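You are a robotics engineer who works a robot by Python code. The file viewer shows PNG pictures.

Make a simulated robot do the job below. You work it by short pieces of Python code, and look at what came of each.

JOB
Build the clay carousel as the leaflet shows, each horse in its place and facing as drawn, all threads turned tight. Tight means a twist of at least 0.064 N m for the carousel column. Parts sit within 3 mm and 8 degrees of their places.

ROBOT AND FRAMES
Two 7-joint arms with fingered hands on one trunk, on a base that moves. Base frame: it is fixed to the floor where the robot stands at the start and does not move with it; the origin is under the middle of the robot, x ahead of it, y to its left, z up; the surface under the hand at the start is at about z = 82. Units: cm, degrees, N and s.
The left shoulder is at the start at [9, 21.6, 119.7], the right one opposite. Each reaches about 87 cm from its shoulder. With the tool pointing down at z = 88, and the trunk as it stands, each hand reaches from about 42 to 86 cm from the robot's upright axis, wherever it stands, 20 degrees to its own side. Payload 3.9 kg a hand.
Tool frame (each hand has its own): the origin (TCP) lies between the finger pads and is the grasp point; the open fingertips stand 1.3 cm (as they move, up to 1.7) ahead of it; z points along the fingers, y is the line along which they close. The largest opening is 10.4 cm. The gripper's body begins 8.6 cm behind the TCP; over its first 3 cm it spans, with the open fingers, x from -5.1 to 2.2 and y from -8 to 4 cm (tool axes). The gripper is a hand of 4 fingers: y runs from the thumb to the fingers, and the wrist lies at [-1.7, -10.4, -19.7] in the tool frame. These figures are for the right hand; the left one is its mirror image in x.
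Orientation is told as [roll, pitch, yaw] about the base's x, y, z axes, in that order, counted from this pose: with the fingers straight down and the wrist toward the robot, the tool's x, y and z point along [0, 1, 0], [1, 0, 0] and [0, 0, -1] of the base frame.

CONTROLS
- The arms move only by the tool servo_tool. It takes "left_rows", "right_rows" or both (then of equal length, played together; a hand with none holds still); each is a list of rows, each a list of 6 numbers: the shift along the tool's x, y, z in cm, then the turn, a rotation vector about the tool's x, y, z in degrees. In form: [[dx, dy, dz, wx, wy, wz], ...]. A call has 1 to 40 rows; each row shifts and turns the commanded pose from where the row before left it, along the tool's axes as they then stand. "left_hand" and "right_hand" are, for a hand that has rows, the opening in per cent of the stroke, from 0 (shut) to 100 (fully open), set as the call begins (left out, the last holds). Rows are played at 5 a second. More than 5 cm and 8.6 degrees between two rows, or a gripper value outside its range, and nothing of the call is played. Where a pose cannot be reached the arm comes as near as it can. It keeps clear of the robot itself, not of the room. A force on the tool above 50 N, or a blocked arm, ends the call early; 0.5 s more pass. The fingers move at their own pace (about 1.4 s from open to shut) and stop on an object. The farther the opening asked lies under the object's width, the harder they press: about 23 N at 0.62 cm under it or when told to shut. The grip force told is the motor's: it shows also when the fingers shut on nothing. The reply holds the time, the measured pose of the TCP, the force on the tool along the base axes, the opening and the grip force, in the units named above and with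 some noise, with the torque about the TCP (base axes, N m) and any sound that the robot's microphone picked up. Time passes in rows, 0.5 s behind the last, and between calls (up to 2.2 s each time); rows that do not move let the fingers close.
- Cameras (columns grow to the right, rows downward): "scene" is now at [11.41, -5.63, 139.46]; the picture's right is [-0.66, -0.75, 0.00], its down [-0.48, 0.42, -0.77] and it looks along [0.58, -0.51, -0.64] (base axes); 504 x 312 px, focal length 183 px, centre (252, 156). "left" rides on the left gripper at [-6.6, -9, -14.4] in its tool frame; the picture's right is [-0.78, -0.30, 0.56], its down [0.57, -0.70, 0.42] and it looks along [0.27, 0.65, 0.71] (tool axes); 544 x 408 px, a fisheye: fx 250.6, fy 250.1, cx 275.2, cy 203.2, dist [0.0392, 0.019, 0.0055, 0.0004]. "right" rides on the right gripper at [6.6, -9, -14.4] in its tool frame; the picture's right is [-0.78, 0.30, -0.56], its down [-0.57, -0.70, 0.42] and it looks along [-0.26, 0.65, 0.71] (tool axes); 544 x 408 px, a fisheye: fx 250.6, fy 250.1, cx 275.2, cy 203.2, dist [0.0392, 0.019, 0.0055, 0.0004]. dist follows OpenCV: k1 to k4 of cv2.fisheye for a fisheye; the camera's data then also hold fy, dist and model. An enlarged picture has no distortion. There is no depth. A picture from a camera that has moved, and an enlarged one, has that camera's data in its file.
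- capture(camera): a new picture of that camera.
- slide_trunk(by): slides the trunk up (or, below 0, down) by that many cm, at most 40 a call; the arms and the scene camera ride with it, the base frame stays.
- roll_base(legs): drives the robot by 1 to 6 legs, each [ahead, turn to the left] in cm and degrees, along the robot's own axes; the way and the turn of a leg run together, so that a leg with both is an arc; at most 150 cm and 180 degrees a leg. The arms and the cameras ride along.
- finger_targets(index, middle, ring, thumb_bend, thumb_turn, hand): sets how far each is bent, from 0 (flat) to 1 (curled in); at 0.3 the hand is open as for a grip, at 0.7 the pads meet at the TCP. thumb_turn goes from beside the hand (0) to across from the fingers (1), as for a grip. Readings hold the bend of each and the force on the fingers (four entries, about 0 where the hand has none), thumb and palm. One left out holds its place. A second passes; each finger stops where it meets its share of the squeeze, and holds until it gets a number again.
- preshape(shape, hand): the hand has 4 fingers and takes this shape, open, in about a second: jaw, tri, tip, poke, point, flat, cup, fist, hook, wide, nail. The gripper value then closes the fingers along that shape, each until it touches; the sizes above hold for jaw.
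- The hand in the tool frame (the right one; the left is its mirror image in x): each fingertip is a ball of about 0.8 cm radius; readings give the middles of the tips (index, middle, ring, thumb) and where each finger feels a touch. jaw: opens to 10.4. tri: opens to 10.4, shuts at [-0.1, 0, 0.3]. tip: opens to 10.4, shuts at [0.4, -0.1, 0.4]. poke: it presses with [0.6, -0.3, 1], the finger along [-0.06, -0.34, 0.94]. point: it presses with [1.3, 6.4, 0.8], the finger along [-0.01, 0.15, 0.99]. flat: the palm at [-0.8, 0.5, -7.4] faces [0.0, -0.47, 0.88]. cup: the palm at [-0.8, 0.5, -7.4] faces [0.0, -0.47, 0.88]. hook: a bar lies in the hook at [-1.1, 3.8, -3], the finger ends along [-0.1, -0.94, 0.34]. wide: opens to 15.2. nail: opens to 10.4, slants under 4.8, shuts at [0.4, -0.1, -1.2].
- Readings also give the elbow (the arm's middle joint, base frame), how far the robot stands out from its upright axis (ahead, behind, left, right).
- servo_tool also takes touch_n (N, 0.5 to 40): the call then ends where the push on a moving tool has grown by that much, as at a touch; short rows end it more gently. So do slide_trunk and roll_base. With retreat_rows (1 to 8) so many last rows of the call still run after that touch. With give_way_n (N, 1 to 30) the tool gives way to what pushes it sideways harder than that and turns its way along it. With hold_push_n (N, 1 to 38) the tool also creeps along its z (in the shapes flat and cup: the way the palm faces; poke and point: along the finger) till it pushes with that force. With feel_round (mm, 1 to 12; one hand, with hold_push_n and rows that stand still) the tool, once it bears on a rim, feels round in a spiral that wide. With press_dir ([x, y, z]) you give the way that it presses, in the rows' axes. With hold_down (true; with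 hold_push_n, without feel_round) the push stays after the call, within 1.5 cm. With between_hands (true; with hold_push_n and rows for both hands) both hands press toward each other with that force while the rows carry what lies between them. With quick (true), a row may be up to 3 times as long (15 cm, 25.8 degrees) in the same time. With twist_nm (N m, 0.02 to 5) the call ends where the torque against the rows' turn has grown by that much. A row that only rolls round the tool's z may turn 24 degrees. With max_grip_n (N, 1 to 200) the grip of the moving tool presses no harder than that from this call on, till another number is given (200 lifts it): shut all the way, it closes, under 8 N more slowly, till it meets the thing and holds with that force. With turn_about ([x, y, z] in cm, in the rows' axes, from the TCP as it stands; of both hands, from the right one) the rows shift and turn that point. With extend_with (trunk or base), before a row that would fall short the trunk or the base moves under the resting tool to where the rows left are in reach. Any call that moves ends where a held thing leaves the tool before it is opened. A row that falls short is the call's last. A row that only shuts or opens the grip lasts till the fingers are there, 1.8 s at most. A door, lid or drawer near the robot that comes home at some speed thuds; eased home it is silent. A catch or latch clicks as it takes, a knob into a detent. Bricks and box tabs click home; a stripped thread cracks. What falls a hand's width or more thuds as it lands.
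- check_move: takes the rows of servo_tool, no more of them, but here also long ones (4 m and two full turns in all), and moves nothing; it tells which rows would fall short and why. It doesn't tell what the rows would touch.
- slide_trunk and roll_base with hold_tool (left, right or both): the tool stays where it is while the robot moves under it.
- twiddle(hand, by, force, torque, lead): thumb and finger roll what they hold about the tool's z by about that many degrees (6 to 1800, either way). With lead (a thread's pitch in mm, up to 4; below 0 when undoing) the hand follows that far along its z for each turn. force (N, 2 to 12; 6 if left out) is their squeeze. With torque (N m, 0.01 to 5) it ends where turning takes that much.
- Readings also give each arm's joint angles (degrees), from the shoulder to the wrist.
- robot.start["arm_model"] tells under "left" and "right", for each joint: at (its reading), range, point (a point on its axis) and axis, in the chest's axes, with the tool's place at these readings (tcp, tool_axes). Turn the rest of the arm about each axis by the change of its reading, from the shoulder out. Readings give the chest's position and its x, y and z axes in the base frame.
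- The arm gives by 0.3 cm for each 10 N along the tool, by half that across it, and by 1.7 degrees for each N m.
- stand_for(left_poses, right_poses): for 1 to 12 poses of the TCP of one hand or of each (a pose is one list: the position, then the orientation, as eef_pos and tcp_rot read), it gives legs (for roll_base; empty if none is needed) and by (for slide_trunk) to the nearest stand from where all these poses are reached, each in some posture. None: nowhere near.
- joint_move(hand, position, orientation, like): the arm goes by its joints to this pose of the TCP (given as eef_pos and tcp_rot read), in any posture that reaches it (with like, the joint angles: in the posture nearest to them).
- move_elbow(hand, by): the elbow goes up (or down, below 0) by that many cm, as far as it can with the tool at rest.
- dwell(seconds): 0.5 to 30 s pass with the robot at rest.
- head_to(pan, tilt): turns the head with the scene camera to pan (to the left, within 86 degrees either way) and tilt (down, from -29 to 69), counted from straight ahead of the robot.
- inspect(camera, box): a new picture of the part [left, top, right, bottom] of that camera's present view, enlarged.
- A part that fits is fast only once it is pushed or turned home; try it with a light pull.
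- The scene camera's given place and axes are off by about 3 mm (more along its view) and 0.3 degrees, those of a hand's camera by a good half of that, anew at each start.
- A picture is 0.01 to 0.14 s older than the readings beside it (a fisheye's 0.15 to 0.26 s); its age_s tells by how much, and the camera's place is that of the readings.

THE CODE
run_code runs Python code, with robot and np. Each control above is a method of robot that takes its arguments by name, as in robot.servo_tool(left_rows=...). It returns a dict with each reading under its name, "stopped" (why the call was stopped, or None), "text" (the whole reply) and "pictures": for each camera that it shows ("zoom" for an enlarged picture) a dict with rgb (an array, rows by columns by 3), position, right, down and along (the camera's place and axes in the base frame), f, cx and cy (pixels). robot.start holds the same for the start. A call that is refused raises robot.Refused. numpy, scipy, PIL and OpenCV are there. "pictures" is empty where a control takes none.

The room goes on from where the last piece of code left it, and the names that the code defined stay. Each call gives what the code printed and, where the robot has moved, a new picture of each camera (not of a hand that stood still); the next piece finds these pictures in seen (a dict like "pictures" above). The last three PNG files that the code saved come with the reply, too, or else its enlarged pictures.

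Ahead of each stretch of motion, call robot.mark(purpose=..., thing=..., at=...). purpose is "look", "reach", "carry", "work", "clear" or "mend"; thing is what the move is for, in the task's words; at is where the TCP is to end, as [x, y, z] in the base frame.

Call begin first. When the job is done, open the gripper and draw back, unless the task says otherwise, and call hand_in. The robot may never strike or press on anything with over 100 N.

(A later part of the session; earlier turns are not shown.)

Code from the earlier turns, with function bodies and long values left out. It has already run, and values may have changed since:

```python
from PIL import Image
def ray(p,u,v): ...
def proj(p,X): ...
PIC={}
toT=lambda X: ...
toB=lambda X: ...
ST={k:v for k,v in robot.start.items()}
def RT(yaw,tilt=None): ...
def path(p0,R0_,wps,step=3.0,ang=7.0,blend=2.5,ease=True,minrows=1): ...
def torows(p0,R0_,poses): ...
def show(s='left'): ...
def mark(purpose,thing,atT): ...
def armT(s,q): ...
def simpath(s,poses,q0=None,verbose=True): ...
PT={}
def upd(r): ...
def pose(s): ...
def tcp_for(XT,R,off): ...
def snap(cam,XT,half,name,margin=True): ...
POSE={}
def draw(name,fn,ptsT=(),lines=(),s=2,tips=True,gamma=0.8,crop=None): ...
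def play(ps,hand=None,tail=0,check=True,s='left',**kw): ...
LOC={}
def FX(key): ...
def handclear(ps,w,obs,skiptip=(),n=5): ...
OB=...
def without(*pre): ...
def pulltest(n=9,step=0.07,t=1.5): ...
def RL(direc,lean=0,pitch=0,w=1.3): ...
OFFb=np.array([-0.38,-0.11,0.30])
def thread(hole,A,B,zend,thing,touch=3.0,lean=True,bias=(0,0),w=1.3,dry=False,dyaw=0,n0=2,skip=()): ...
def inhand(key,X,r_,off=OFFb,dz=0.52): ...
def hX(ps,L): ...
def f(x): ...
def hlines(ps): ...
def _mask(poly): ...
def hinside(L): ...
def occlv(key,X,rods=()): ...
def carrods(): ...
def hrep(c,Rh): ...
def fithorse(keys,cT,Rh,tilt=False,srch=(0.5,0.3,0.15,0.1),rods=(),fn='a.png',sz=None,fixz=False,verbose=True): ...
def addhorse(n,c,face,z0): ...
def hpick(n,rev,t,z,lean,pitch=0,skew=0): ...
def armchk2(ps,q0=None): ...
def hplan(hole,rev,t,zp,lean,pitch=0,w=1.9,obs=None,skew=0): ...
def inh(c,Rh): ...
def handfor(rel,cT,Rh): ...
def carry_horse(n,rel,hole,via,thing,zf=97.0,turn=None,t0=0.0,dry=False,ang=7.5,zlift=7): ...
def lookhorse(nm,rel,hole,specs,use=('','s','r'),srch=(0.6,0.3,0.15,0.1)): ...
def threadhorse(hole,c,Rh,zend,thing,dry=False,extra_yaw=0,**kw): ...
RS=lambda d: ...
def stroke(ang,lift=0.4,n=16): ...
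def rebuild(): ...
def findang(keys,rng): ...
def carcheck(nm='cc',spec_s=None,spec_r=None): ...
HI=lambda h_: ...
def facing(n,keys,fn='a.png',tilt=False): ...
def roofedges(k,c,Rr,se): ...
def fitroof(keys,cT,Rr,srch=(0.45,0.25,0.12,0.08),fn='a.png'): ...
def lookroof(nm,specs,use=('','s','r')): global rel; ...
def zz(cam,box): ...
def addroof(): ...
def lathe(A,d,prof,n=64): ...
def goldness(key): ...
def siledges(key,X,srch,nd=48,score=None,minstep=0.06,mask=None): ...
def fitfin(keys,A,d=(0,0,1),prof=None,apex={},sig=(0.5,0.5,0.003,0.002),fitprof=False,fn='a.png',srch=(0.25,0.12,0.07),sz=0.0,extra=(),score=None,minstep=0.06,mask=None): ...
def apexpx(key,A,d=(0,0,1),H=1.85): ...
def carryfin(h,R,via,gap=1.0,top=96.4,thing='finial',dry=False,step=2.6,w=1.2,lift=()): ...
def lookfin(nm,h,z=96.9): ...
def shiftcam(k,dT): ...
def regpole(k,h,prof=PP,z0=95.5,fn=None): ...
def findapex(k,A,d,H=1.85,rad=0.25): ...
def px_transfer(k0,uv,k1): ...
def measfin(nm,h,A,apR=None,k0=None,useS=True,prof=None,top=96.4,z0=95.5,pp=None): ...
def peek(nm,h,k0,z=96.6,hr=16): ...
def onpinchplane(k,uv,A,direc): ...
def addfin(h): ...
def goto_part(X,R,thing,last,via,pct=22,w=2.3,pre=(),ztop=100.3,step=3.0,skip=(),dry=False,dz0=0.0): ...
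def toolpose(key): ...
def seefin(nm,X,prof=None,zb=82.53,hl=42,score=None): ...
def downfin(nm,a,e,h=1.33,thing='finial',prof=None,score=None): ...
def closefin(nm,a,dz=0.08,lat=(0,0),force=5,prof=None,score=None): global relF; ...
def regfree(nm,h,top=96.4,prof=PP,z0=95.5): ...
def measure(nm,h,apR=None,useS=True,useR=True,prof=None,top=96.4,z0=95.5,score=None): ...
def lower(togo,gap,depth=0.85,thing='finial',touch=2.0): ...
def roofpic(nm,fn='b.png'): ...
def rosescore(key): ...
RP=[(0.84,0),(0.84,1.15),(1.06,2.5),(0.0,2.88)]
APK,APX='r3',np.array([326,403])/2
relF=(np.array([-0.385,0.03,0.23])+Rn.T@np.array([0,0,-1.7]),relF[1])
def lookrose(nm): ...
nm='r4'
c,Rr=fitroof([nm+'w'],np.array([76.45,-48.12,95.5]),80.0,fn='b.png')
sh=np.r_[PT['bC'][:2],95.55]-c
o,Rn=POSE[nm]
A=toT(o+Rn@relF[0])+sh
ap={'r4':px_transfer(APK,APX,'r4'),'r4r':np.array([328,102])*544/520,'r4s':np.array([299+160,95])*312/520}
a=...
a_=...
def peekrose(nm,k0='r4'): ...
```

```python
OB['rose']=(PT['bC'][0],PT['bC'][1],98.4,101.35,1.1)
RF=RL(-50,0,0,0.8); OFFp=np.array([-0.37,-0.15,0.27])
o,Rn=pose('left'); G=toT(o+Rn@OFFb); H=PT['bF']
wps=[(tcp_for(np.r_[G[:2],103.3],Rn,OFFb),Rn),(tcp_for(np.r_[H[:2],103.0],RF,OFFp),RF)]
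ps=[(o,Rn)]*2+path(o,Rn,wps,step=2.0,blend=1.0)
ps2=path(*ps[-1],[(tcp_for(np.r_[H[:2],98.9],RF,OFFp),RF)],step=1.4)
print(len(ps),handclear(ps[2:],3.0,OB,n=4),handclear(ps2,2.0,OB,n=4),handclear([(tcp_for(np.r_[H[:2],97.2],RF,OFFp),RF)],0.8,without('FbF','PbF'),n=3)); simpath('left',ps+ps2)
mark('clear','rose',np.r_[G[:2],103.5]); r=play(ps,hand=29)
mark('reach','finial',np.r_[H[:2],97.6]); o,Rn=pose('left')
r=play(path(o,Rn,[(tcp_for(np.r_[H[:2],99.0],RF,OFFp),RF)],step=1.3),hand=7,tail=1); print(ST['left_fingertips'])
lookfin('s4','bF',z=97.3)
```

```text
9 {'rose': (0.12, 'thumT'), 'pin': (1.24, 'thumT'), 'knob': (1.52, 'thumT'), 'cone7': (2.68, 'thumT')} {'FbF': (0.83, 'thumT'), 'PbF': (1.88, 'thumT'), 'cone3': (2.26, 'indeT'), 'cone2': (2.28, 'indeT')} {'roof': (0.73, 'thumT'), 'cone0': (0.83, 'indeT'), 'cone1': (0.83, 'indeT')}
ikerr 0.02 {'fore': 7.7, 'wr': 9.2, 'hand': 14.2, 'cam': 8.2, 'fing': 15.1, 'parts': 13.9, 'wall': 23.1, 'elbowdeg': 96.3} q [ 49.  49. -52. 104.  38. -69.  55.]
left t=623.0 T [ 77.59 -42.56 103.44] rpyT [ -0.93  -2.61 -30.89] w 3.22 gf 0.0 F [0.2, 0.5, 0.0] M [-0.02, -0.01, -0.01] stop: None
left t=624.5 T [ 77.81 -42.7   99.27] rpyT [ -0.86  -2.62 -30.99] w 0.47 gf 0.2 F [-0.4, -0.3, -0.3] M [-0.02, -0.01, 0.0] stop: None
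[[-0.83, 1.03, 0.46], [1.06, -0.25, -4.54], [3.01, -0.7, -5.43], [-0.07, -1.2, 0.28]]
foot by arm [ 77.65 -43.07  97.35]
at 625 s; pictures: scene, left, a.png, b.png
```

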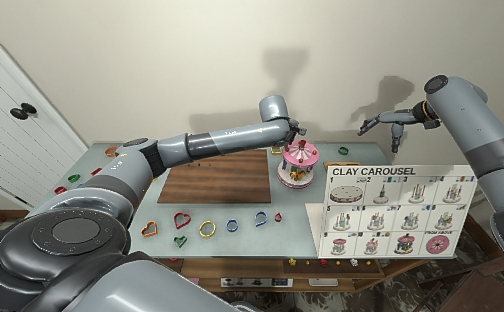

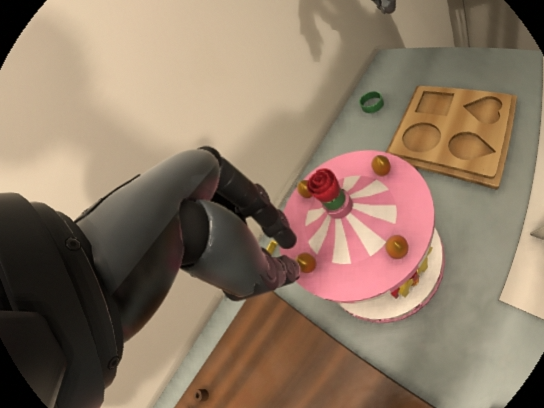

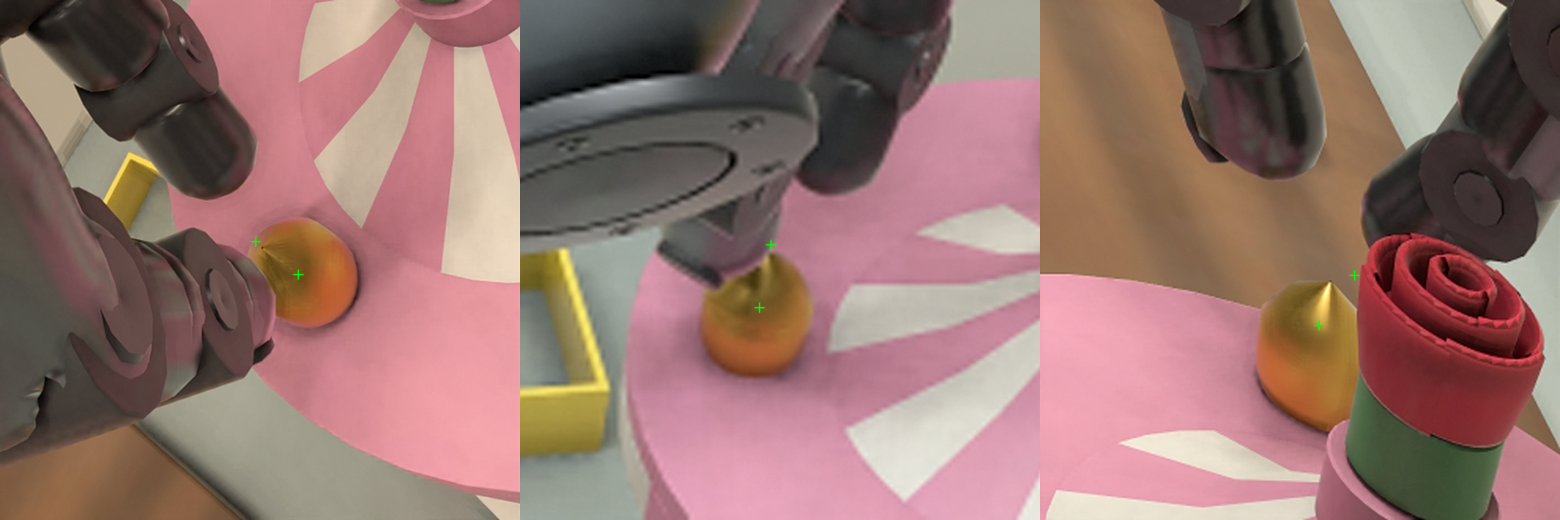

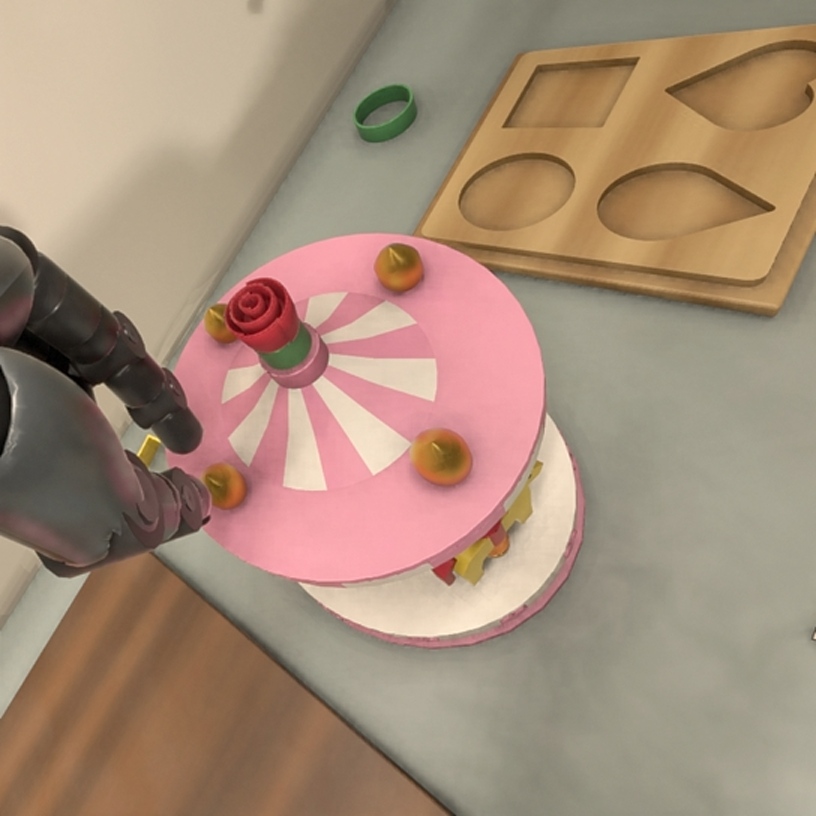

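```python
def overfin(nm,h):
    LOC.pop(nm,None); LOC.pop(nm+'w',None)
    c,Rr=fitroof([nm+'w'],np.array([76.55,-48.12,95.4]),80.0,fn='b.png'); POSE[nm]=toolpose(nm); o,Rn=POSE[nm]
    a,d,_=fitfin([nm],np.r_[PT[h][:2]+c[:2]-PT['bC'][:2],c[2]],srch=(0.3,0.15,0.08,0.06))
    e=a-toT(o+Rn@OFFp); print('foot - notch',e); return e
e=overfin('s4','bF')
```

```text
roof [ 76.63 -48.15  95.07] angle 81.33 lean [-2.21  1.23] inl ['105/141'] dz [0.]
foot [ 77.73 -43.05  95.07] lean [ 0.03 -0.01] inl ['34/38'] dz [0.] 
foot - notch [ 0.24 -0.1  -3.92]
at 625 s; pictures: b.png, a.png
```

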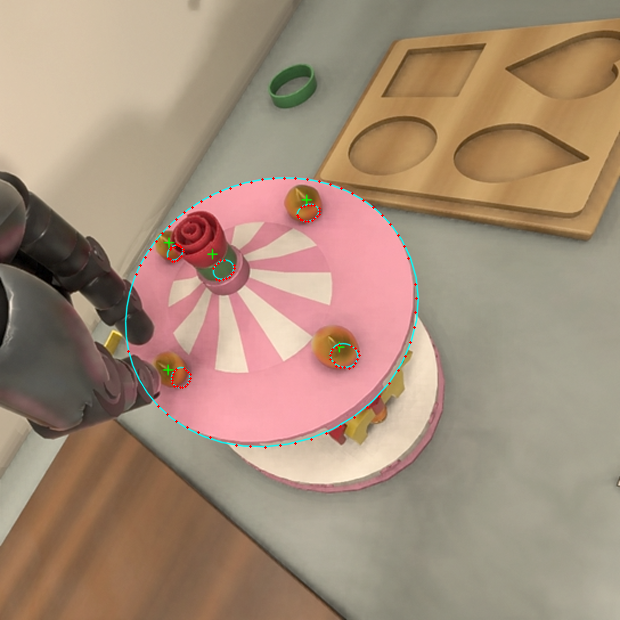

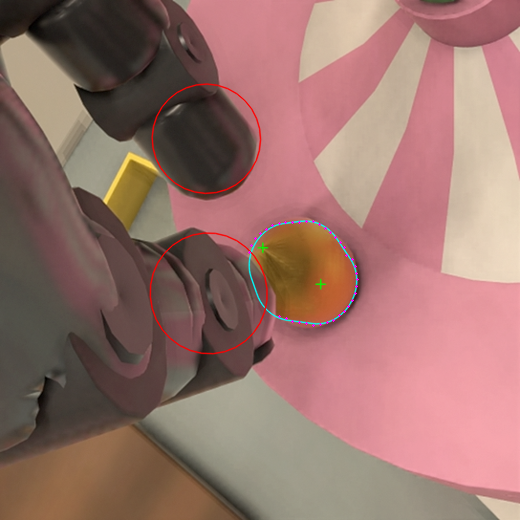

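```python
def pressfin(e,dist,touch=5.0):
    o,Rn=pose('left'); ex=toB(np.r_[e,0]); zs=list(np.linspace(0,dist-0.45,4)[1:])+list(dist-0.45+np.arange(1,10)*0.12)
    mark('work','finial',toT(o+ex)-[0,0,dist]); ST['left_touch']=None
    r=play([(o+ex*min(1,(i+1)/2)-[0,0,z],Rn) for i,z in enumerate(zs)],touch_n=touch,check=False); print('sank %.2f'%(o[2]-pose('left')[0][2]),ST['left_fingertips'],ST['left_finger forces'],ST['left_touch']); return r
r=pressfin([0.05,-0.05],1.85)
peek('s5','bF','s4')
```

```text
left t=627.5 T [ 77.62 -42.91  97.51] rpyT [ -1.    -2.71 -31.  ] w 1.05 gf 4.8 F [0.0, -0.2, 4.3] M [-0.01, 0.0, -0.03] stop: stopped in row 12 (left hand): the force on the tool changed by as much as was asked; the commanded pose now lies on the row's line, as far along as the tool got
['heard: pop', "stopped in row 12 (left hand): the force on the tool changed by as much as was asked; the commanded pose now lies on the row's line, as far along as the tool got"]
sank 1.76 [[-0.9, 0.92, 0.28], [1.07, -0.29, -5.02], [2.99, -0.76, -5.94], [0.01, -1.2, 0.19]] [3.2, 0.1, 0.1, 0.0, 2.8, 0.0] [[-0.61, 0.65, 0.79], None, None, [-0.24, -0.79, 0.85]]
at 627 s; pictures: scene, left, b.png
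```

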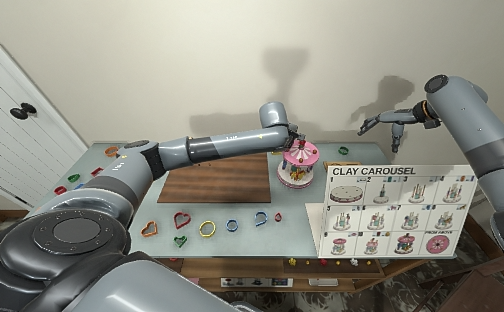

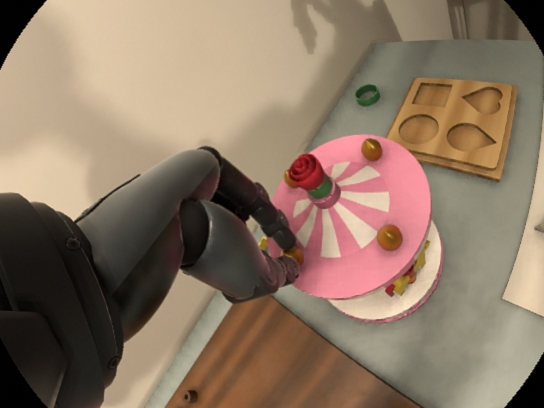

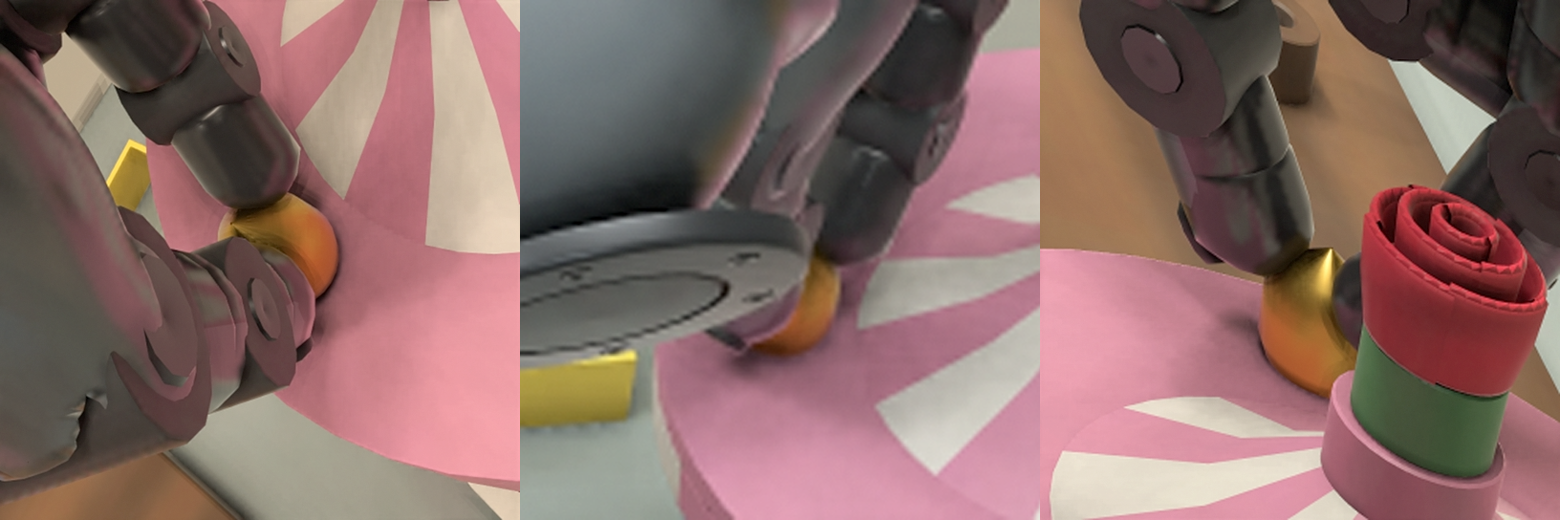

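```python
print([l for l in r['text'].split('\n') if 'heard' in l])
peekrose('s6')
a1,d1,_=fitfin(['s6r'],np.r_[PT['bC'][:2],98.3],prof=RP,score=rosescore,sig=(0.1,0,0.3,0.05),fn='a.png',srch=(0.3,0.15,0.08,0.06))
a0,d0,_=fitfin(['r6r'],np.r_[PT['bC'][:2],98.3],prof=RP,score=rosescore,sig=(0.1,0,0.3,0.05),fn=None,srch=(0.3,0.15,0.08,0.06))
c,Rr=roofpic('s6x',fn='c.png')
```

```text
['heard: pop']
foot [ 76.47 -48.    98.47] lean [-1.68 -2.77] inl ['29/44'] dz [-0.] 
foot [ 76.49 -48.11  98.44] lean [-2.3  -2.74] inl ['25/32'] dz [0.] 
roof [ 76.49 -48.14  95.6 ] angle 78.63 lean [0.08 2.38] inl ['82/89', '97/112'] dz [ 0.05 -0.42]
at 627 s; pictures: b.png, a.png, c.png
```

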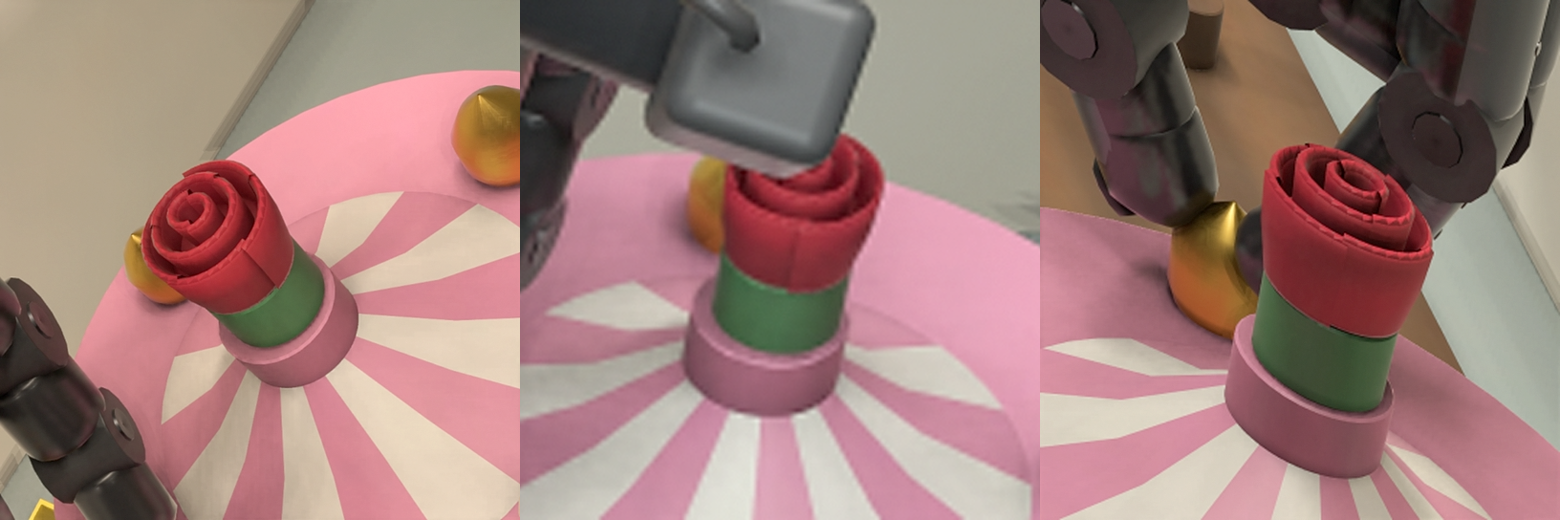

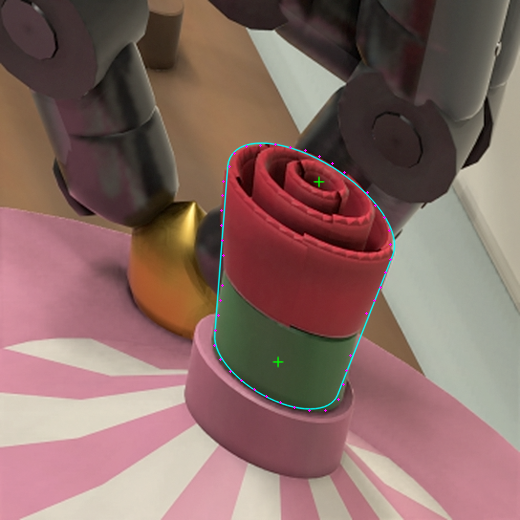

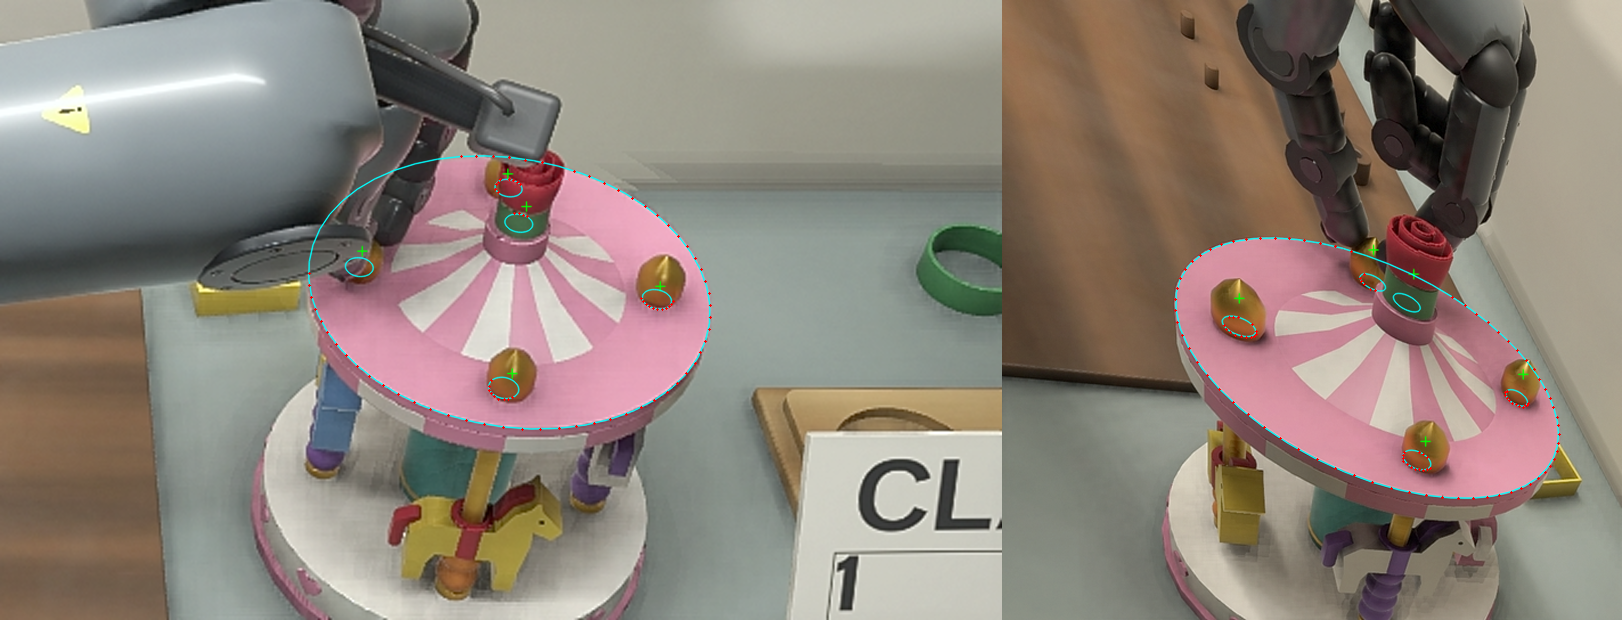

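```python
oR,RR_=POSE['r6'][0],POSE['r6'][1]; print(toT(oR))
o,Rn=pose('left'); up=np.array([0,0,1.])
wps=[(o+up*5.9,Rn),(oR+up*3.3,RR_),(oR+up*0.05,RR_)]
ps=[(o+up*0.35,Rn),(o+up*0.9,Rn)]+path(o+up*0.9,Rn,wps,step=1.7,blend=1.0)
ps=[(p+up*0.2,R_) for p,R_ in ps]
print(len(ps),handclear(ps[2:],3.2,OB,n=4)); simpath('left',ps)
mark('mend','rose',toT(oR)); ST['left_touch']=None
r=play(ps,hand=31,tail=1)
peekrose('s7'); POSE['s7']=toolpose('s7'); o,Rn=POSE['s7']
c,Rr=roofpic('s7x',fn='c.png')
print(px_transfer('r6',proj(FX('r6'),POSE['r6'][0]+POSE['r6'][1]@(relF[0]+2.88*relF[1])),'s7')*520/544)
a,d,_=fitfin(['s7'],np.r_[PT['bC'][:2]+[0.2,0],toT(o+Rn@relF[0])[2]],prof=RP,score=rosescore,srch=(0.4,0.2,0.1,0.06)); print('foot - held foot',a-toT(o+Rn@relF[0]))
```

```text
[ 77.01 -48.17 100.23]
12 {'rose': (0.22, 'thumT'), 'pin': (1.08, 'thumT'), 'knob': (1.13, 'thumT'), 'FbF': (1.29, 'thumT')}
ikerr 0.01 {'fore': 7.8, 'wr': 9.3, 'hand': 14.3, 'cam': 8.3, 'fing': 15.1, 'parts': 14.0, 'wall': 23.1, 'elbowdeg': 96.3} q [ 56.  44. -53.  96.  50. -63.  35.]
left t=630.3 T [ 77.09 -48.15 100.18] rpyT [ -0.09  -1.62 -49.76] w 3.28 gf 0.1 F [0.5, 1.1, -0.1] M [-0.02, 0.01, 0.0] stop: None
roof [ 76.51 -48.19  95.5 ] angle 82.72 lean [-0.08 -0.34] inl ['89/99', '100/115'] dz [ 0.04 -0.35]
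[200.78 197.66]
foot [ 76.61 -48.24  98.25] lean [-0.01 -0.05] inl ['29/38'] dz [0.] 
foot - held foot [-0.21  0.16  0.  ]
at 630 s; pictures: scene, left, b.png, c.png, a.png
```

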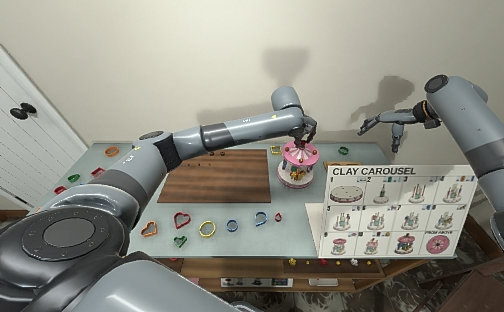

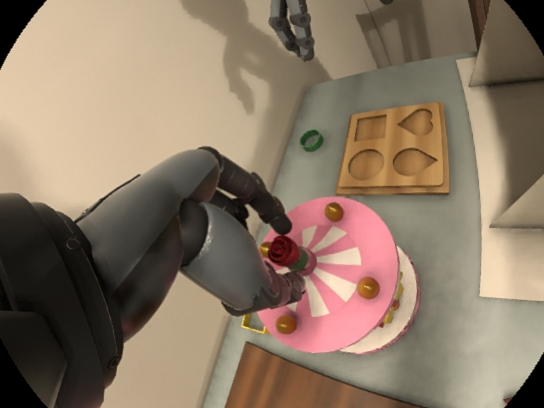

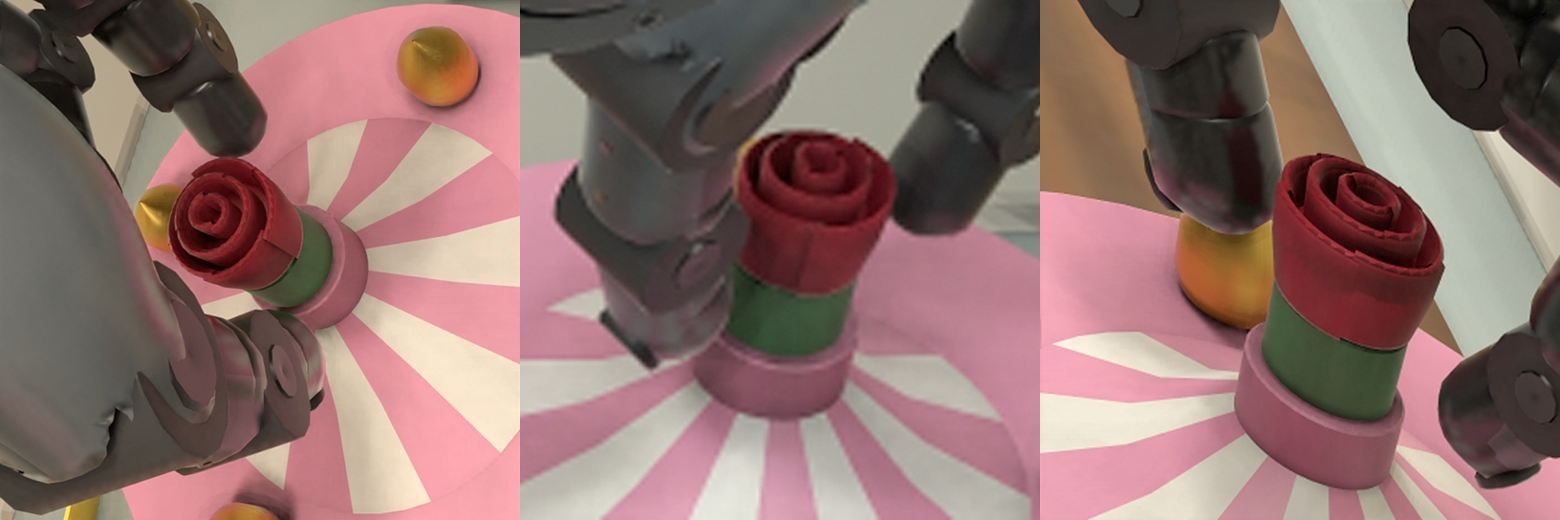

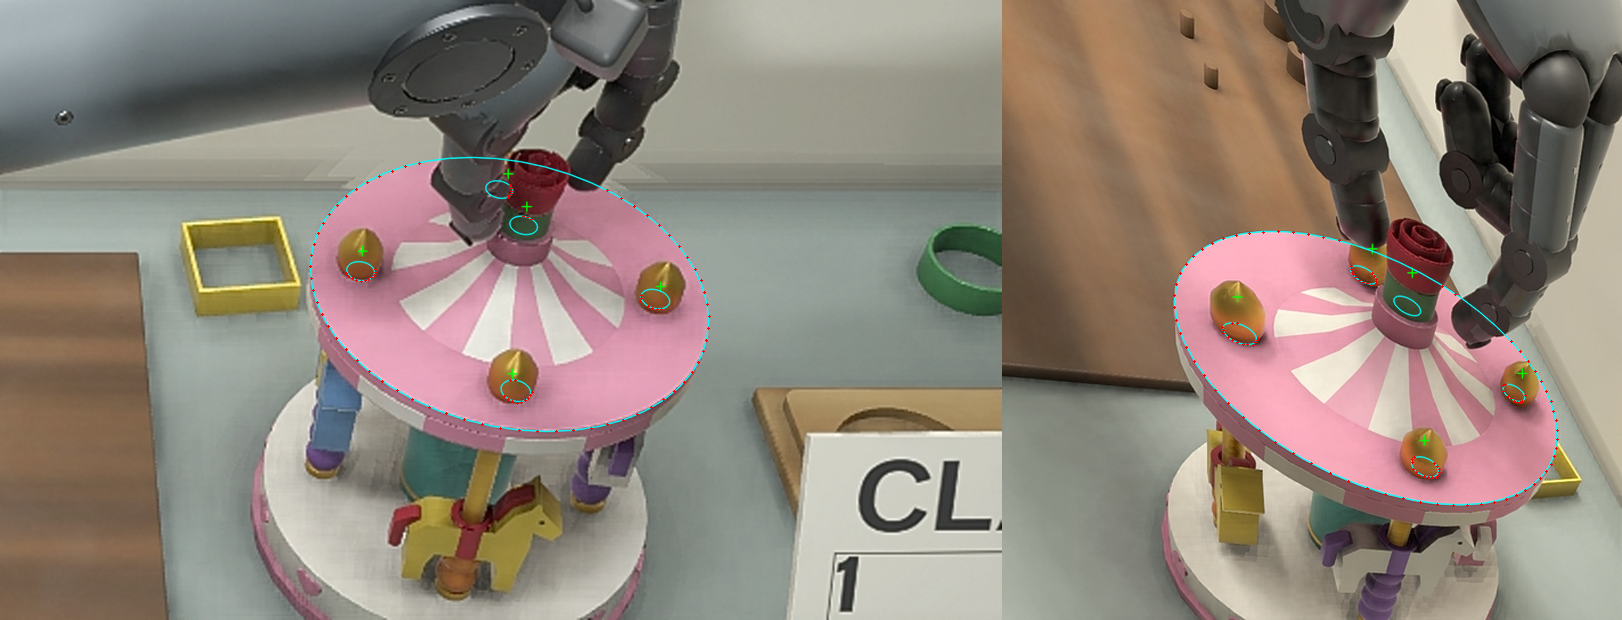

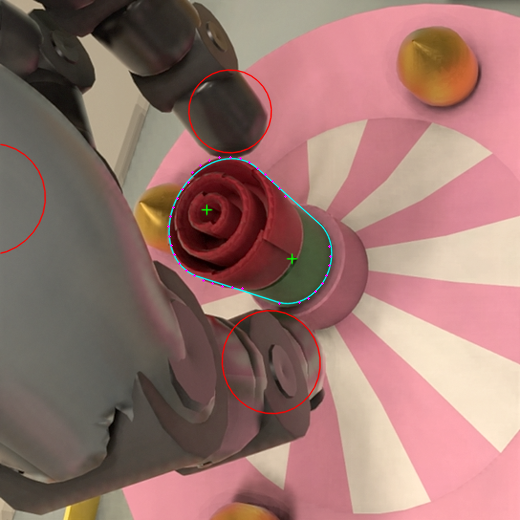

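```python
o,Rn=pose('left'); ST['left_touch']=None; mark('mend','rose',toT(o))
r=play([(o+toB(np.array([-0.08,0.05,0])),Rn)],hand=0,tail=4,max_grip_n=7,check=False); print(ST['left_fingertips'],ST['left_finger forces'],ST['left_touch'])
o,Rn=pose('left')
r=play([(o-[0,0,0.06*(i+1)],Rn) for i in range(8)],touch_n=4,check=False); print(ST['left_finger forces'],ST['left_touch'])
peekrose('s8')
```

```text
left t=632.5 T [ 76.96 -48.15 100.21] rpyT [ -0.26  -1.67 -49.78] w 1.58 gf 7.7 F [0.0, 1.2, -0.5] M [0.04, 0.0, 0.03] stop: None
[[-0.77, 1.31, 0.43], [1.17, -0.27, -5.65], [2.99, -0.67, -6.26], [0.08, -1.64, 0.33]] [5.2, 0.0, 0.0, 0.1, 5.6, 0.1] [[-0.65, 0.72, 0.22], None, None, [-0.11, -0.96, 0.12]]
left t=634.7 T [ 76.97 -48.03 100.08] rpyT [ -0.23  -1.59 -49.7 ] w 1.59 gf 7.0 F [-0.5, -0.1, 1.3] M [-0.01, 0.0, -0.03] stop: stopped in row 8 (left hand): the force on the tool changed by as much as was asked; the commanded pose now lies on the row's line, as far along as the tool got
['heard: snap', "stopped in row 8 (left hand): the force on the tool changed by as much as was asked; the commanded pose now lies on the row's line, as far along as the tool got"]
[5.6, 0.1, 0.0, 0.0, 5.7, 0.0] [[-0.56, 0.85, 0.26], None, None, [-0.15, -1.03, 0.03]]
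at 635 s; pictures: scene, left, b.png
```

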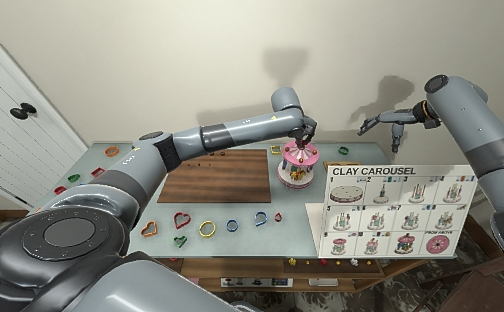

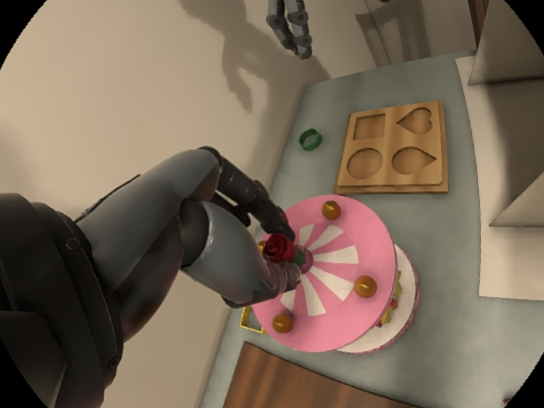

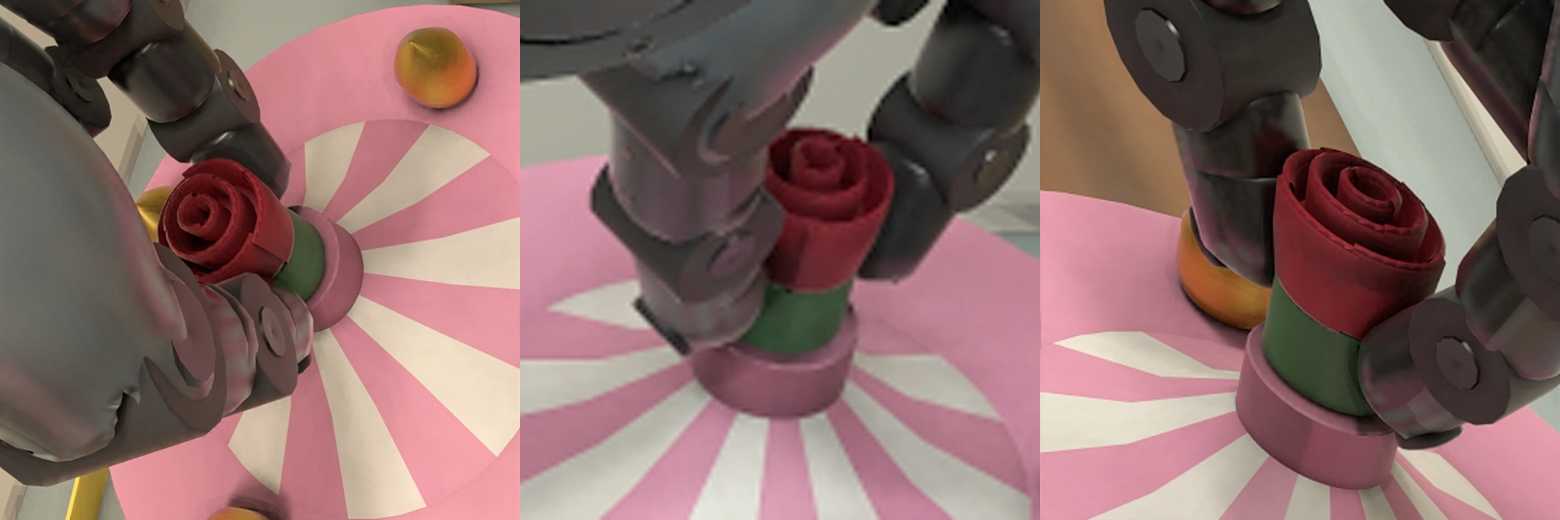

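```python
dirBB=np.degrees(np.arctan2(*(PT['bB']-PT['bF'])[1::-1])); print(dirBB)
# thumb on bF (middle 2.55 over the plate), index/middle notch on bB (1.9 over the plate)
RJ=RT(dirBB,[0,0,0])
th=np.array([0,-5.2,0.2]); nt=np.array([0,5.2,0.42])
for p_ in (-3,3):
    R_=RT(dirBB,[p_,0,0]); print(p_,(R_@(th-nt))[2])
o,Rn=pose('left')
Cc=np.r_[PT['bC'][:2]+[0.15,0],98.2]
for z in (104.5,98.2):
    p_=toB(np.r_[Cc[:2],z]); ps=path(o,Rn,[(o+[0,0,4.2],Rn),(toB(np.r_[Cc[:2],104.5]),RJ),(p_,RJ)],step=2.0,blend=1.0)
    print(robot.check_move(left_rows=torows(o,Rn,ps))['text']); simpath('left',ps)
print(toT(pose('right')[0]),armT('left',simpath('left',ps,verbose=False)[0]))
```

```text
-99.74000000000002
-3 -0.32459544728060963
3 0.7639924425726221
every row is in reach
left fingertips at the last pose, as now bent (base frame): [[47.8, -76.5, 104.0], [50.1, -76.5, 110.1], [51.9, -77.3, 110.8], [50.1, -74.7, 104.1]]
ikerr 0.02 {'fore': 8.1, 'wr': 9.6, 'hand': 14.4, 'cam': 8.5, 'fing': 15.0, 'parts': 14.5, 'wall': 14.3, 'elbowdeg': 76.4} q [ 66.  40. -45.  76.  92. -74. -34.]
every row is in reach
left fingertips at the last pose, as now bent (base frame): [[47.8, -76.5, 97.7], [50.1, -76.5, 103.8], [51.9, -77.3, 104.5], [50.1, -74.7, 97.8]]
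ikerr 0.01 {'fore': 8.1, 'wr': 9.6, 'hand': 14.4, 'cam': 8.5, 'fing': 15.0, 'parts': 12.6, 'wall': 14.3, 'elbowdeg': 74.6} q [ 62.  38. -47.  75.  89. -69. -37.]
[ 74.89 -73.76 102.96] {'sh': array([ 29.95, -10.66, 124.34]), 'el': array([ 57.75, -10.84, 115.82]), 'j56': array([ 74.71, -40.24, 120.1 ]), 'wr': array([ 80.03, -38.12, 117.85]), 'hb': array([ 78.49, -45.4 , 108.2 ]), 'cam': array([ 71.62, -38.13, 112.6 ]), 'tcp': array([ 76.61, -48.12,  98.2 ]), 'th': array([ 77.45, -43.19, 101.2 ]), 'fi': array([ 76.94, -53.25, 101.2 ])}
at 635 s; pictures: scene
```

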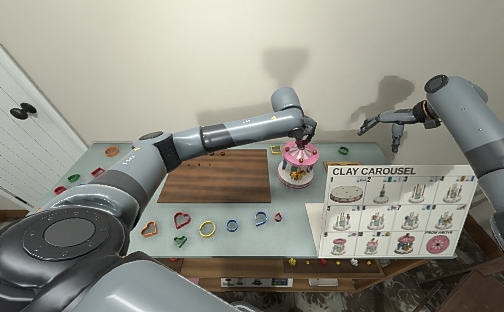

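```python
RJ=RT(dirBB,[2.0,0,0]); o,Rn=pose('left')
ps=[(o,Rn),(o+[0,0,0.1],Rn)]+path(o+[0,0,0.1],Rn,[(o+[0,0,3.3],Rn),(toB(np.r_[Cc[:2],104.3]),RJ)],step=2.6,blend=0.8)
print(len(ps),handclear(ps[2:],3.2,OB,n=3))
mark('clear','rose',np.r_[Cc[:2],104.3]); r=play(ps,hand=31)
mark('reach','finials',np.r_[Cc[:2],98.3])
r=upd(robot.preshape(shape='jaw',hand='left')); show(); print(ST['left_fingertips'])
o,Rn=pose('left')
r=play(path(o,Rn,[(toB(np.r_[Cc[:2],99.6]),RJ)],step=1.4),hand=85,tail=1,max_grip_n=200); print(ST['left_fingertips'])
def lookjaw(nm):
    X=np.r_[PT['bC'][:2],97.5]; snap('scene',X,30,nm+'s'); snap('right',X,55,nm+'r'); snap('left',X,135,nm)
    LOC[nm+'s']=LOC['f1s']; LOC[nm+'r']=LOC['f1r']
    draw(nm+'s','a.png',s=2.2); draw(nm+'r','b.png',s=1.8); draw(nm,'c.png',s=1.8)
lookjaw('j1')
```

```text
13 {'rose': (0.37, 'thumT'), 'pin': (1.6, 'thumT'), 'knob': (1.87, 'thumT')}
left t=638.6 T [ 76.57 -48.24 104.23] rpyT [  0.21   1.91 -99.67] w 3.21 gf 0.0 F [0.2, -0.2, 0.8] M [-0.01, -0.03, 0.02] stop: None
left t=639.5 T [ 76.48 -48.19 104.19] rpyT [  0.04   1.86 -99.61] w 9.3 gf 0.0 F [-0.1, -0.4, 0.0] M [0.0, -0.01, -0.03] stop: None
[[-1.18, 5.75, 0.26], [1.05, 5.65, 0.31], [3.37, 5.1, 0.22], [0.06, -5.92, 0.17]]
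left t=642.6 T [ 76.77 -48.11  99.52] rpyT [  0.09   1.79 -99.62] w 8.84 gf 0.0 F [1.1, -0.2, 0.6] M [0.01, -0.02, -0.01] stop: None
[[-1.15, 5.02, 0.41], [1.09, 5.21, 0.37], [3.4, 5.19, 0.12], [0.07, -5.19, 0.3]]
at 643 s; pictures: scene, left, a.png, b.png, c.png
```

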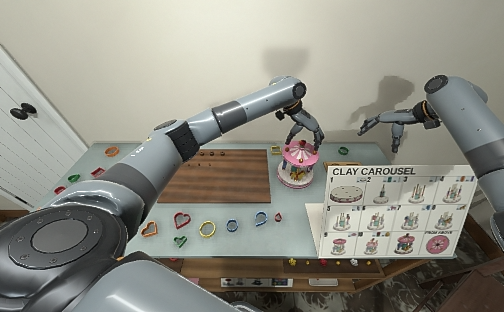

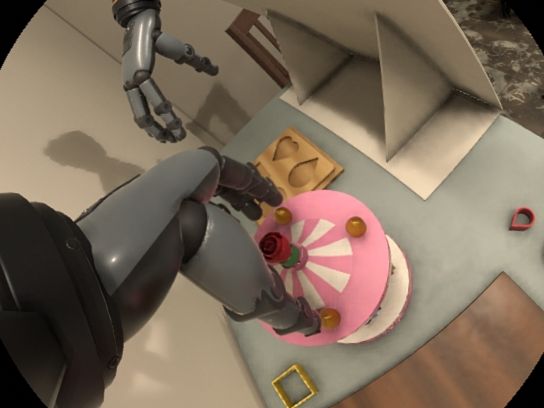

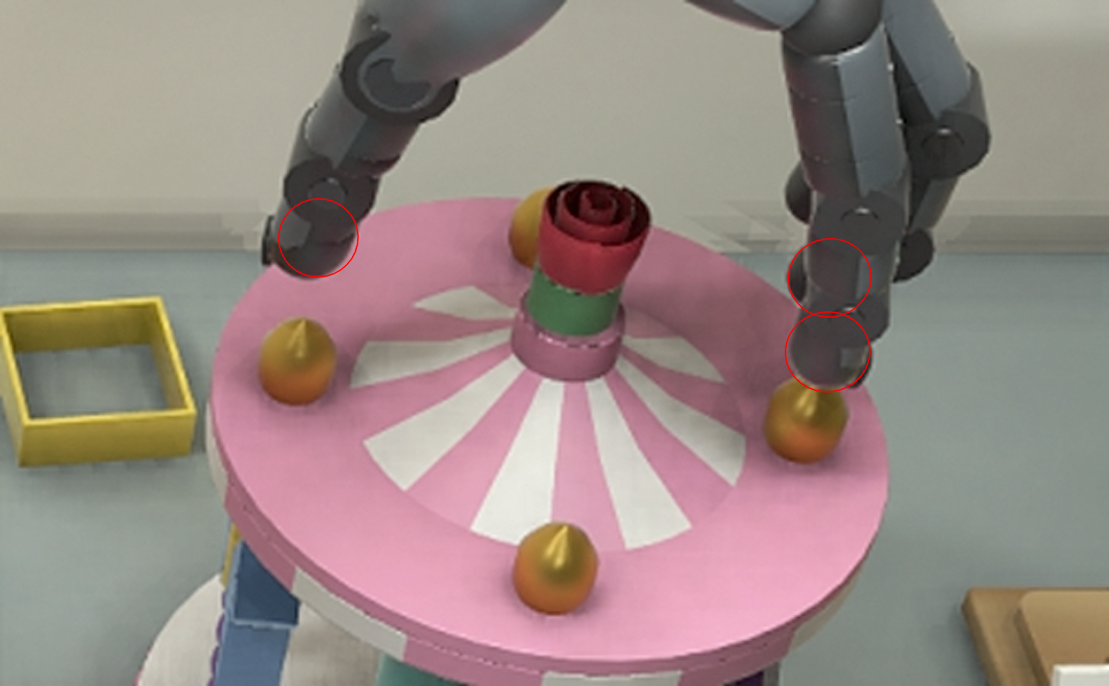

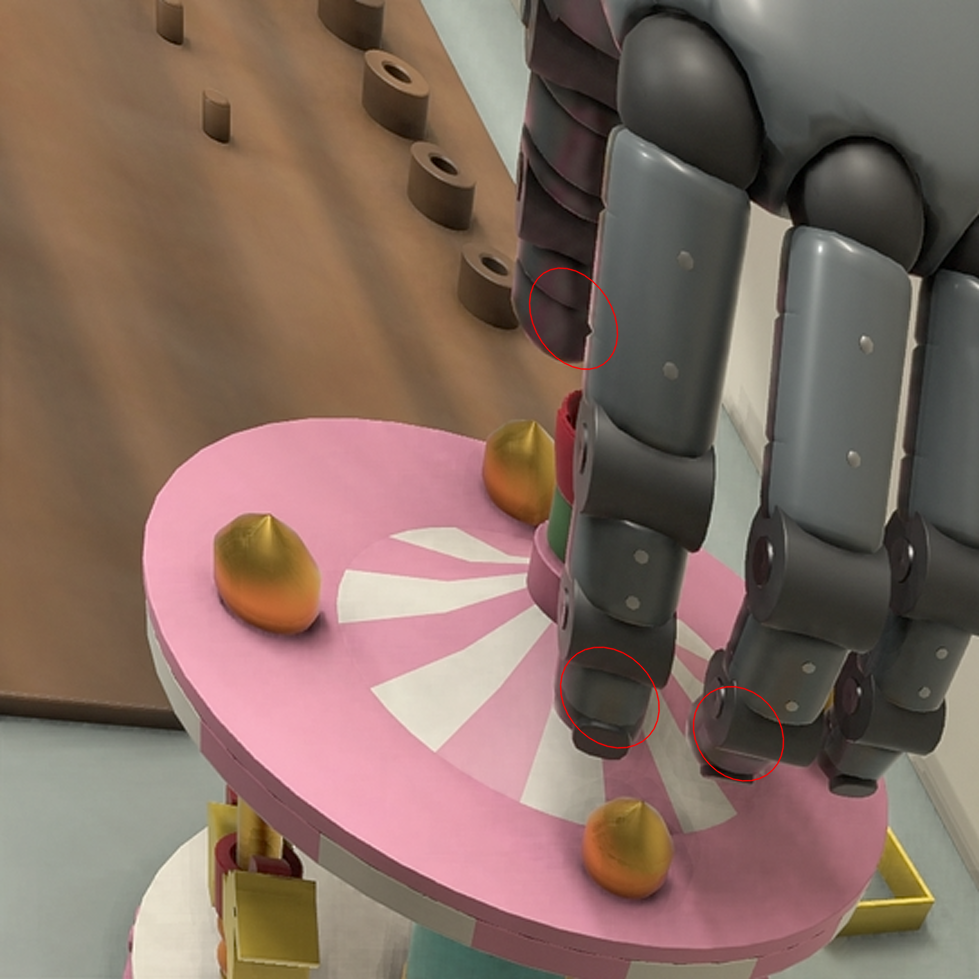

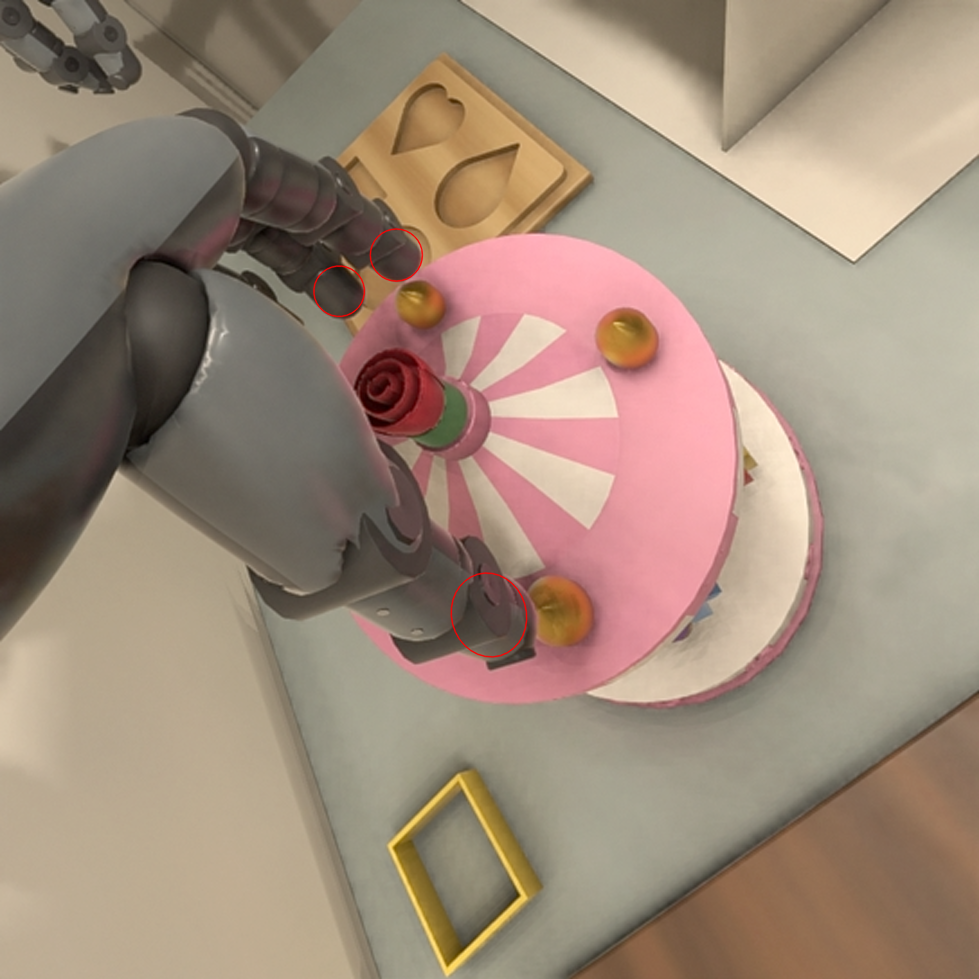

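```python
def tri2(obs):
    A=np.zeros((3,3)); b=np.zeros(3); rs=[]
    for k,uv in obs:
        O,D=ray(FX(k),*uv); M=np.eye(3)-np.outer(D,D); A+=M; b+=M@O; rs.append((O,D))
    X=np.linalg.solve(A,b); return toT(X),max(np.linalg.norm(np.cross(X-O,D)) for O,D in rs)
S=lambda u,v:('j1s',np.array([u,v])/2.2); Rr2=lambda u,v:('j1r',np.array([u,v])/1.8)
P_={n:tri2(o_) for n,o_ in dict(aF=[S(302,320),Rr2(531,421)],aB=[S(815,386),Rr2(640,801)],th=[S(313,238),Rr2(557,312)],ix=[S(828,352),Rr2(603,698)],mi=[S(830,277),Rr2(733,735)]).items()}
for n,v in P_.items(): print(n,v)
print('thumb-aF',P_['th'][0]-P_['aF'][0],'notch-aB',(P_['ix'][0]+P_['mi'][0])/2-P_['aB'][0])
o,Rn=toolpose('j1'); T_=[toT(o+Rn@np.array(t)) for t in ST['left_fingertips']]; print(T_)
for n,uv in (('aF',(548,609)),('aB',(410,290))):
    O,D=ray(FX('j1'),*(np.array(uv)/1.8)); O=toT(O);D=toT(D); print(n,[O+D*(z-O[2])/D[2] for z in (97.1,97.4)])
```

```text
aF (array([ 77.37, -42.95,  97.18]), np.float64(0.16543626589758947))
aB (array([ 75.64, -53.28,  97.1 ]), np.float64(0.07832373711807687))
th (array([ 77.49, -42.86,  99.43]), np.float64(0.10380622013237761))
ix (array([ 74.7 , -52.84,  98.97]), np.float64(0.049144440627825144))
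mi (array([ 76.9 , -53.41,  99.  ]), np.float64(0.056777970455247434))
thumb-aF [0.12 0.09 2.24] notch-aB [0.16 0.16 1.89]
[array([ 74.8 , -52.85,  98.95]), array([ 76.97, -53.41,  98.98]), array([ 79.25, -53.79,  99.24]), array([ 77.71, -43.  ,  99.38])]
aF [array([ 77.26, -42.92,  97.1 ]), array([ 77.16, -42.84,  97.4 ])]
aB [array([ 75.5 , -53.02,  97.1 ]), array([ 75.43, -52.76,  97.4 ])]
at 643 s; pictures: none, as the robot has not moved
```

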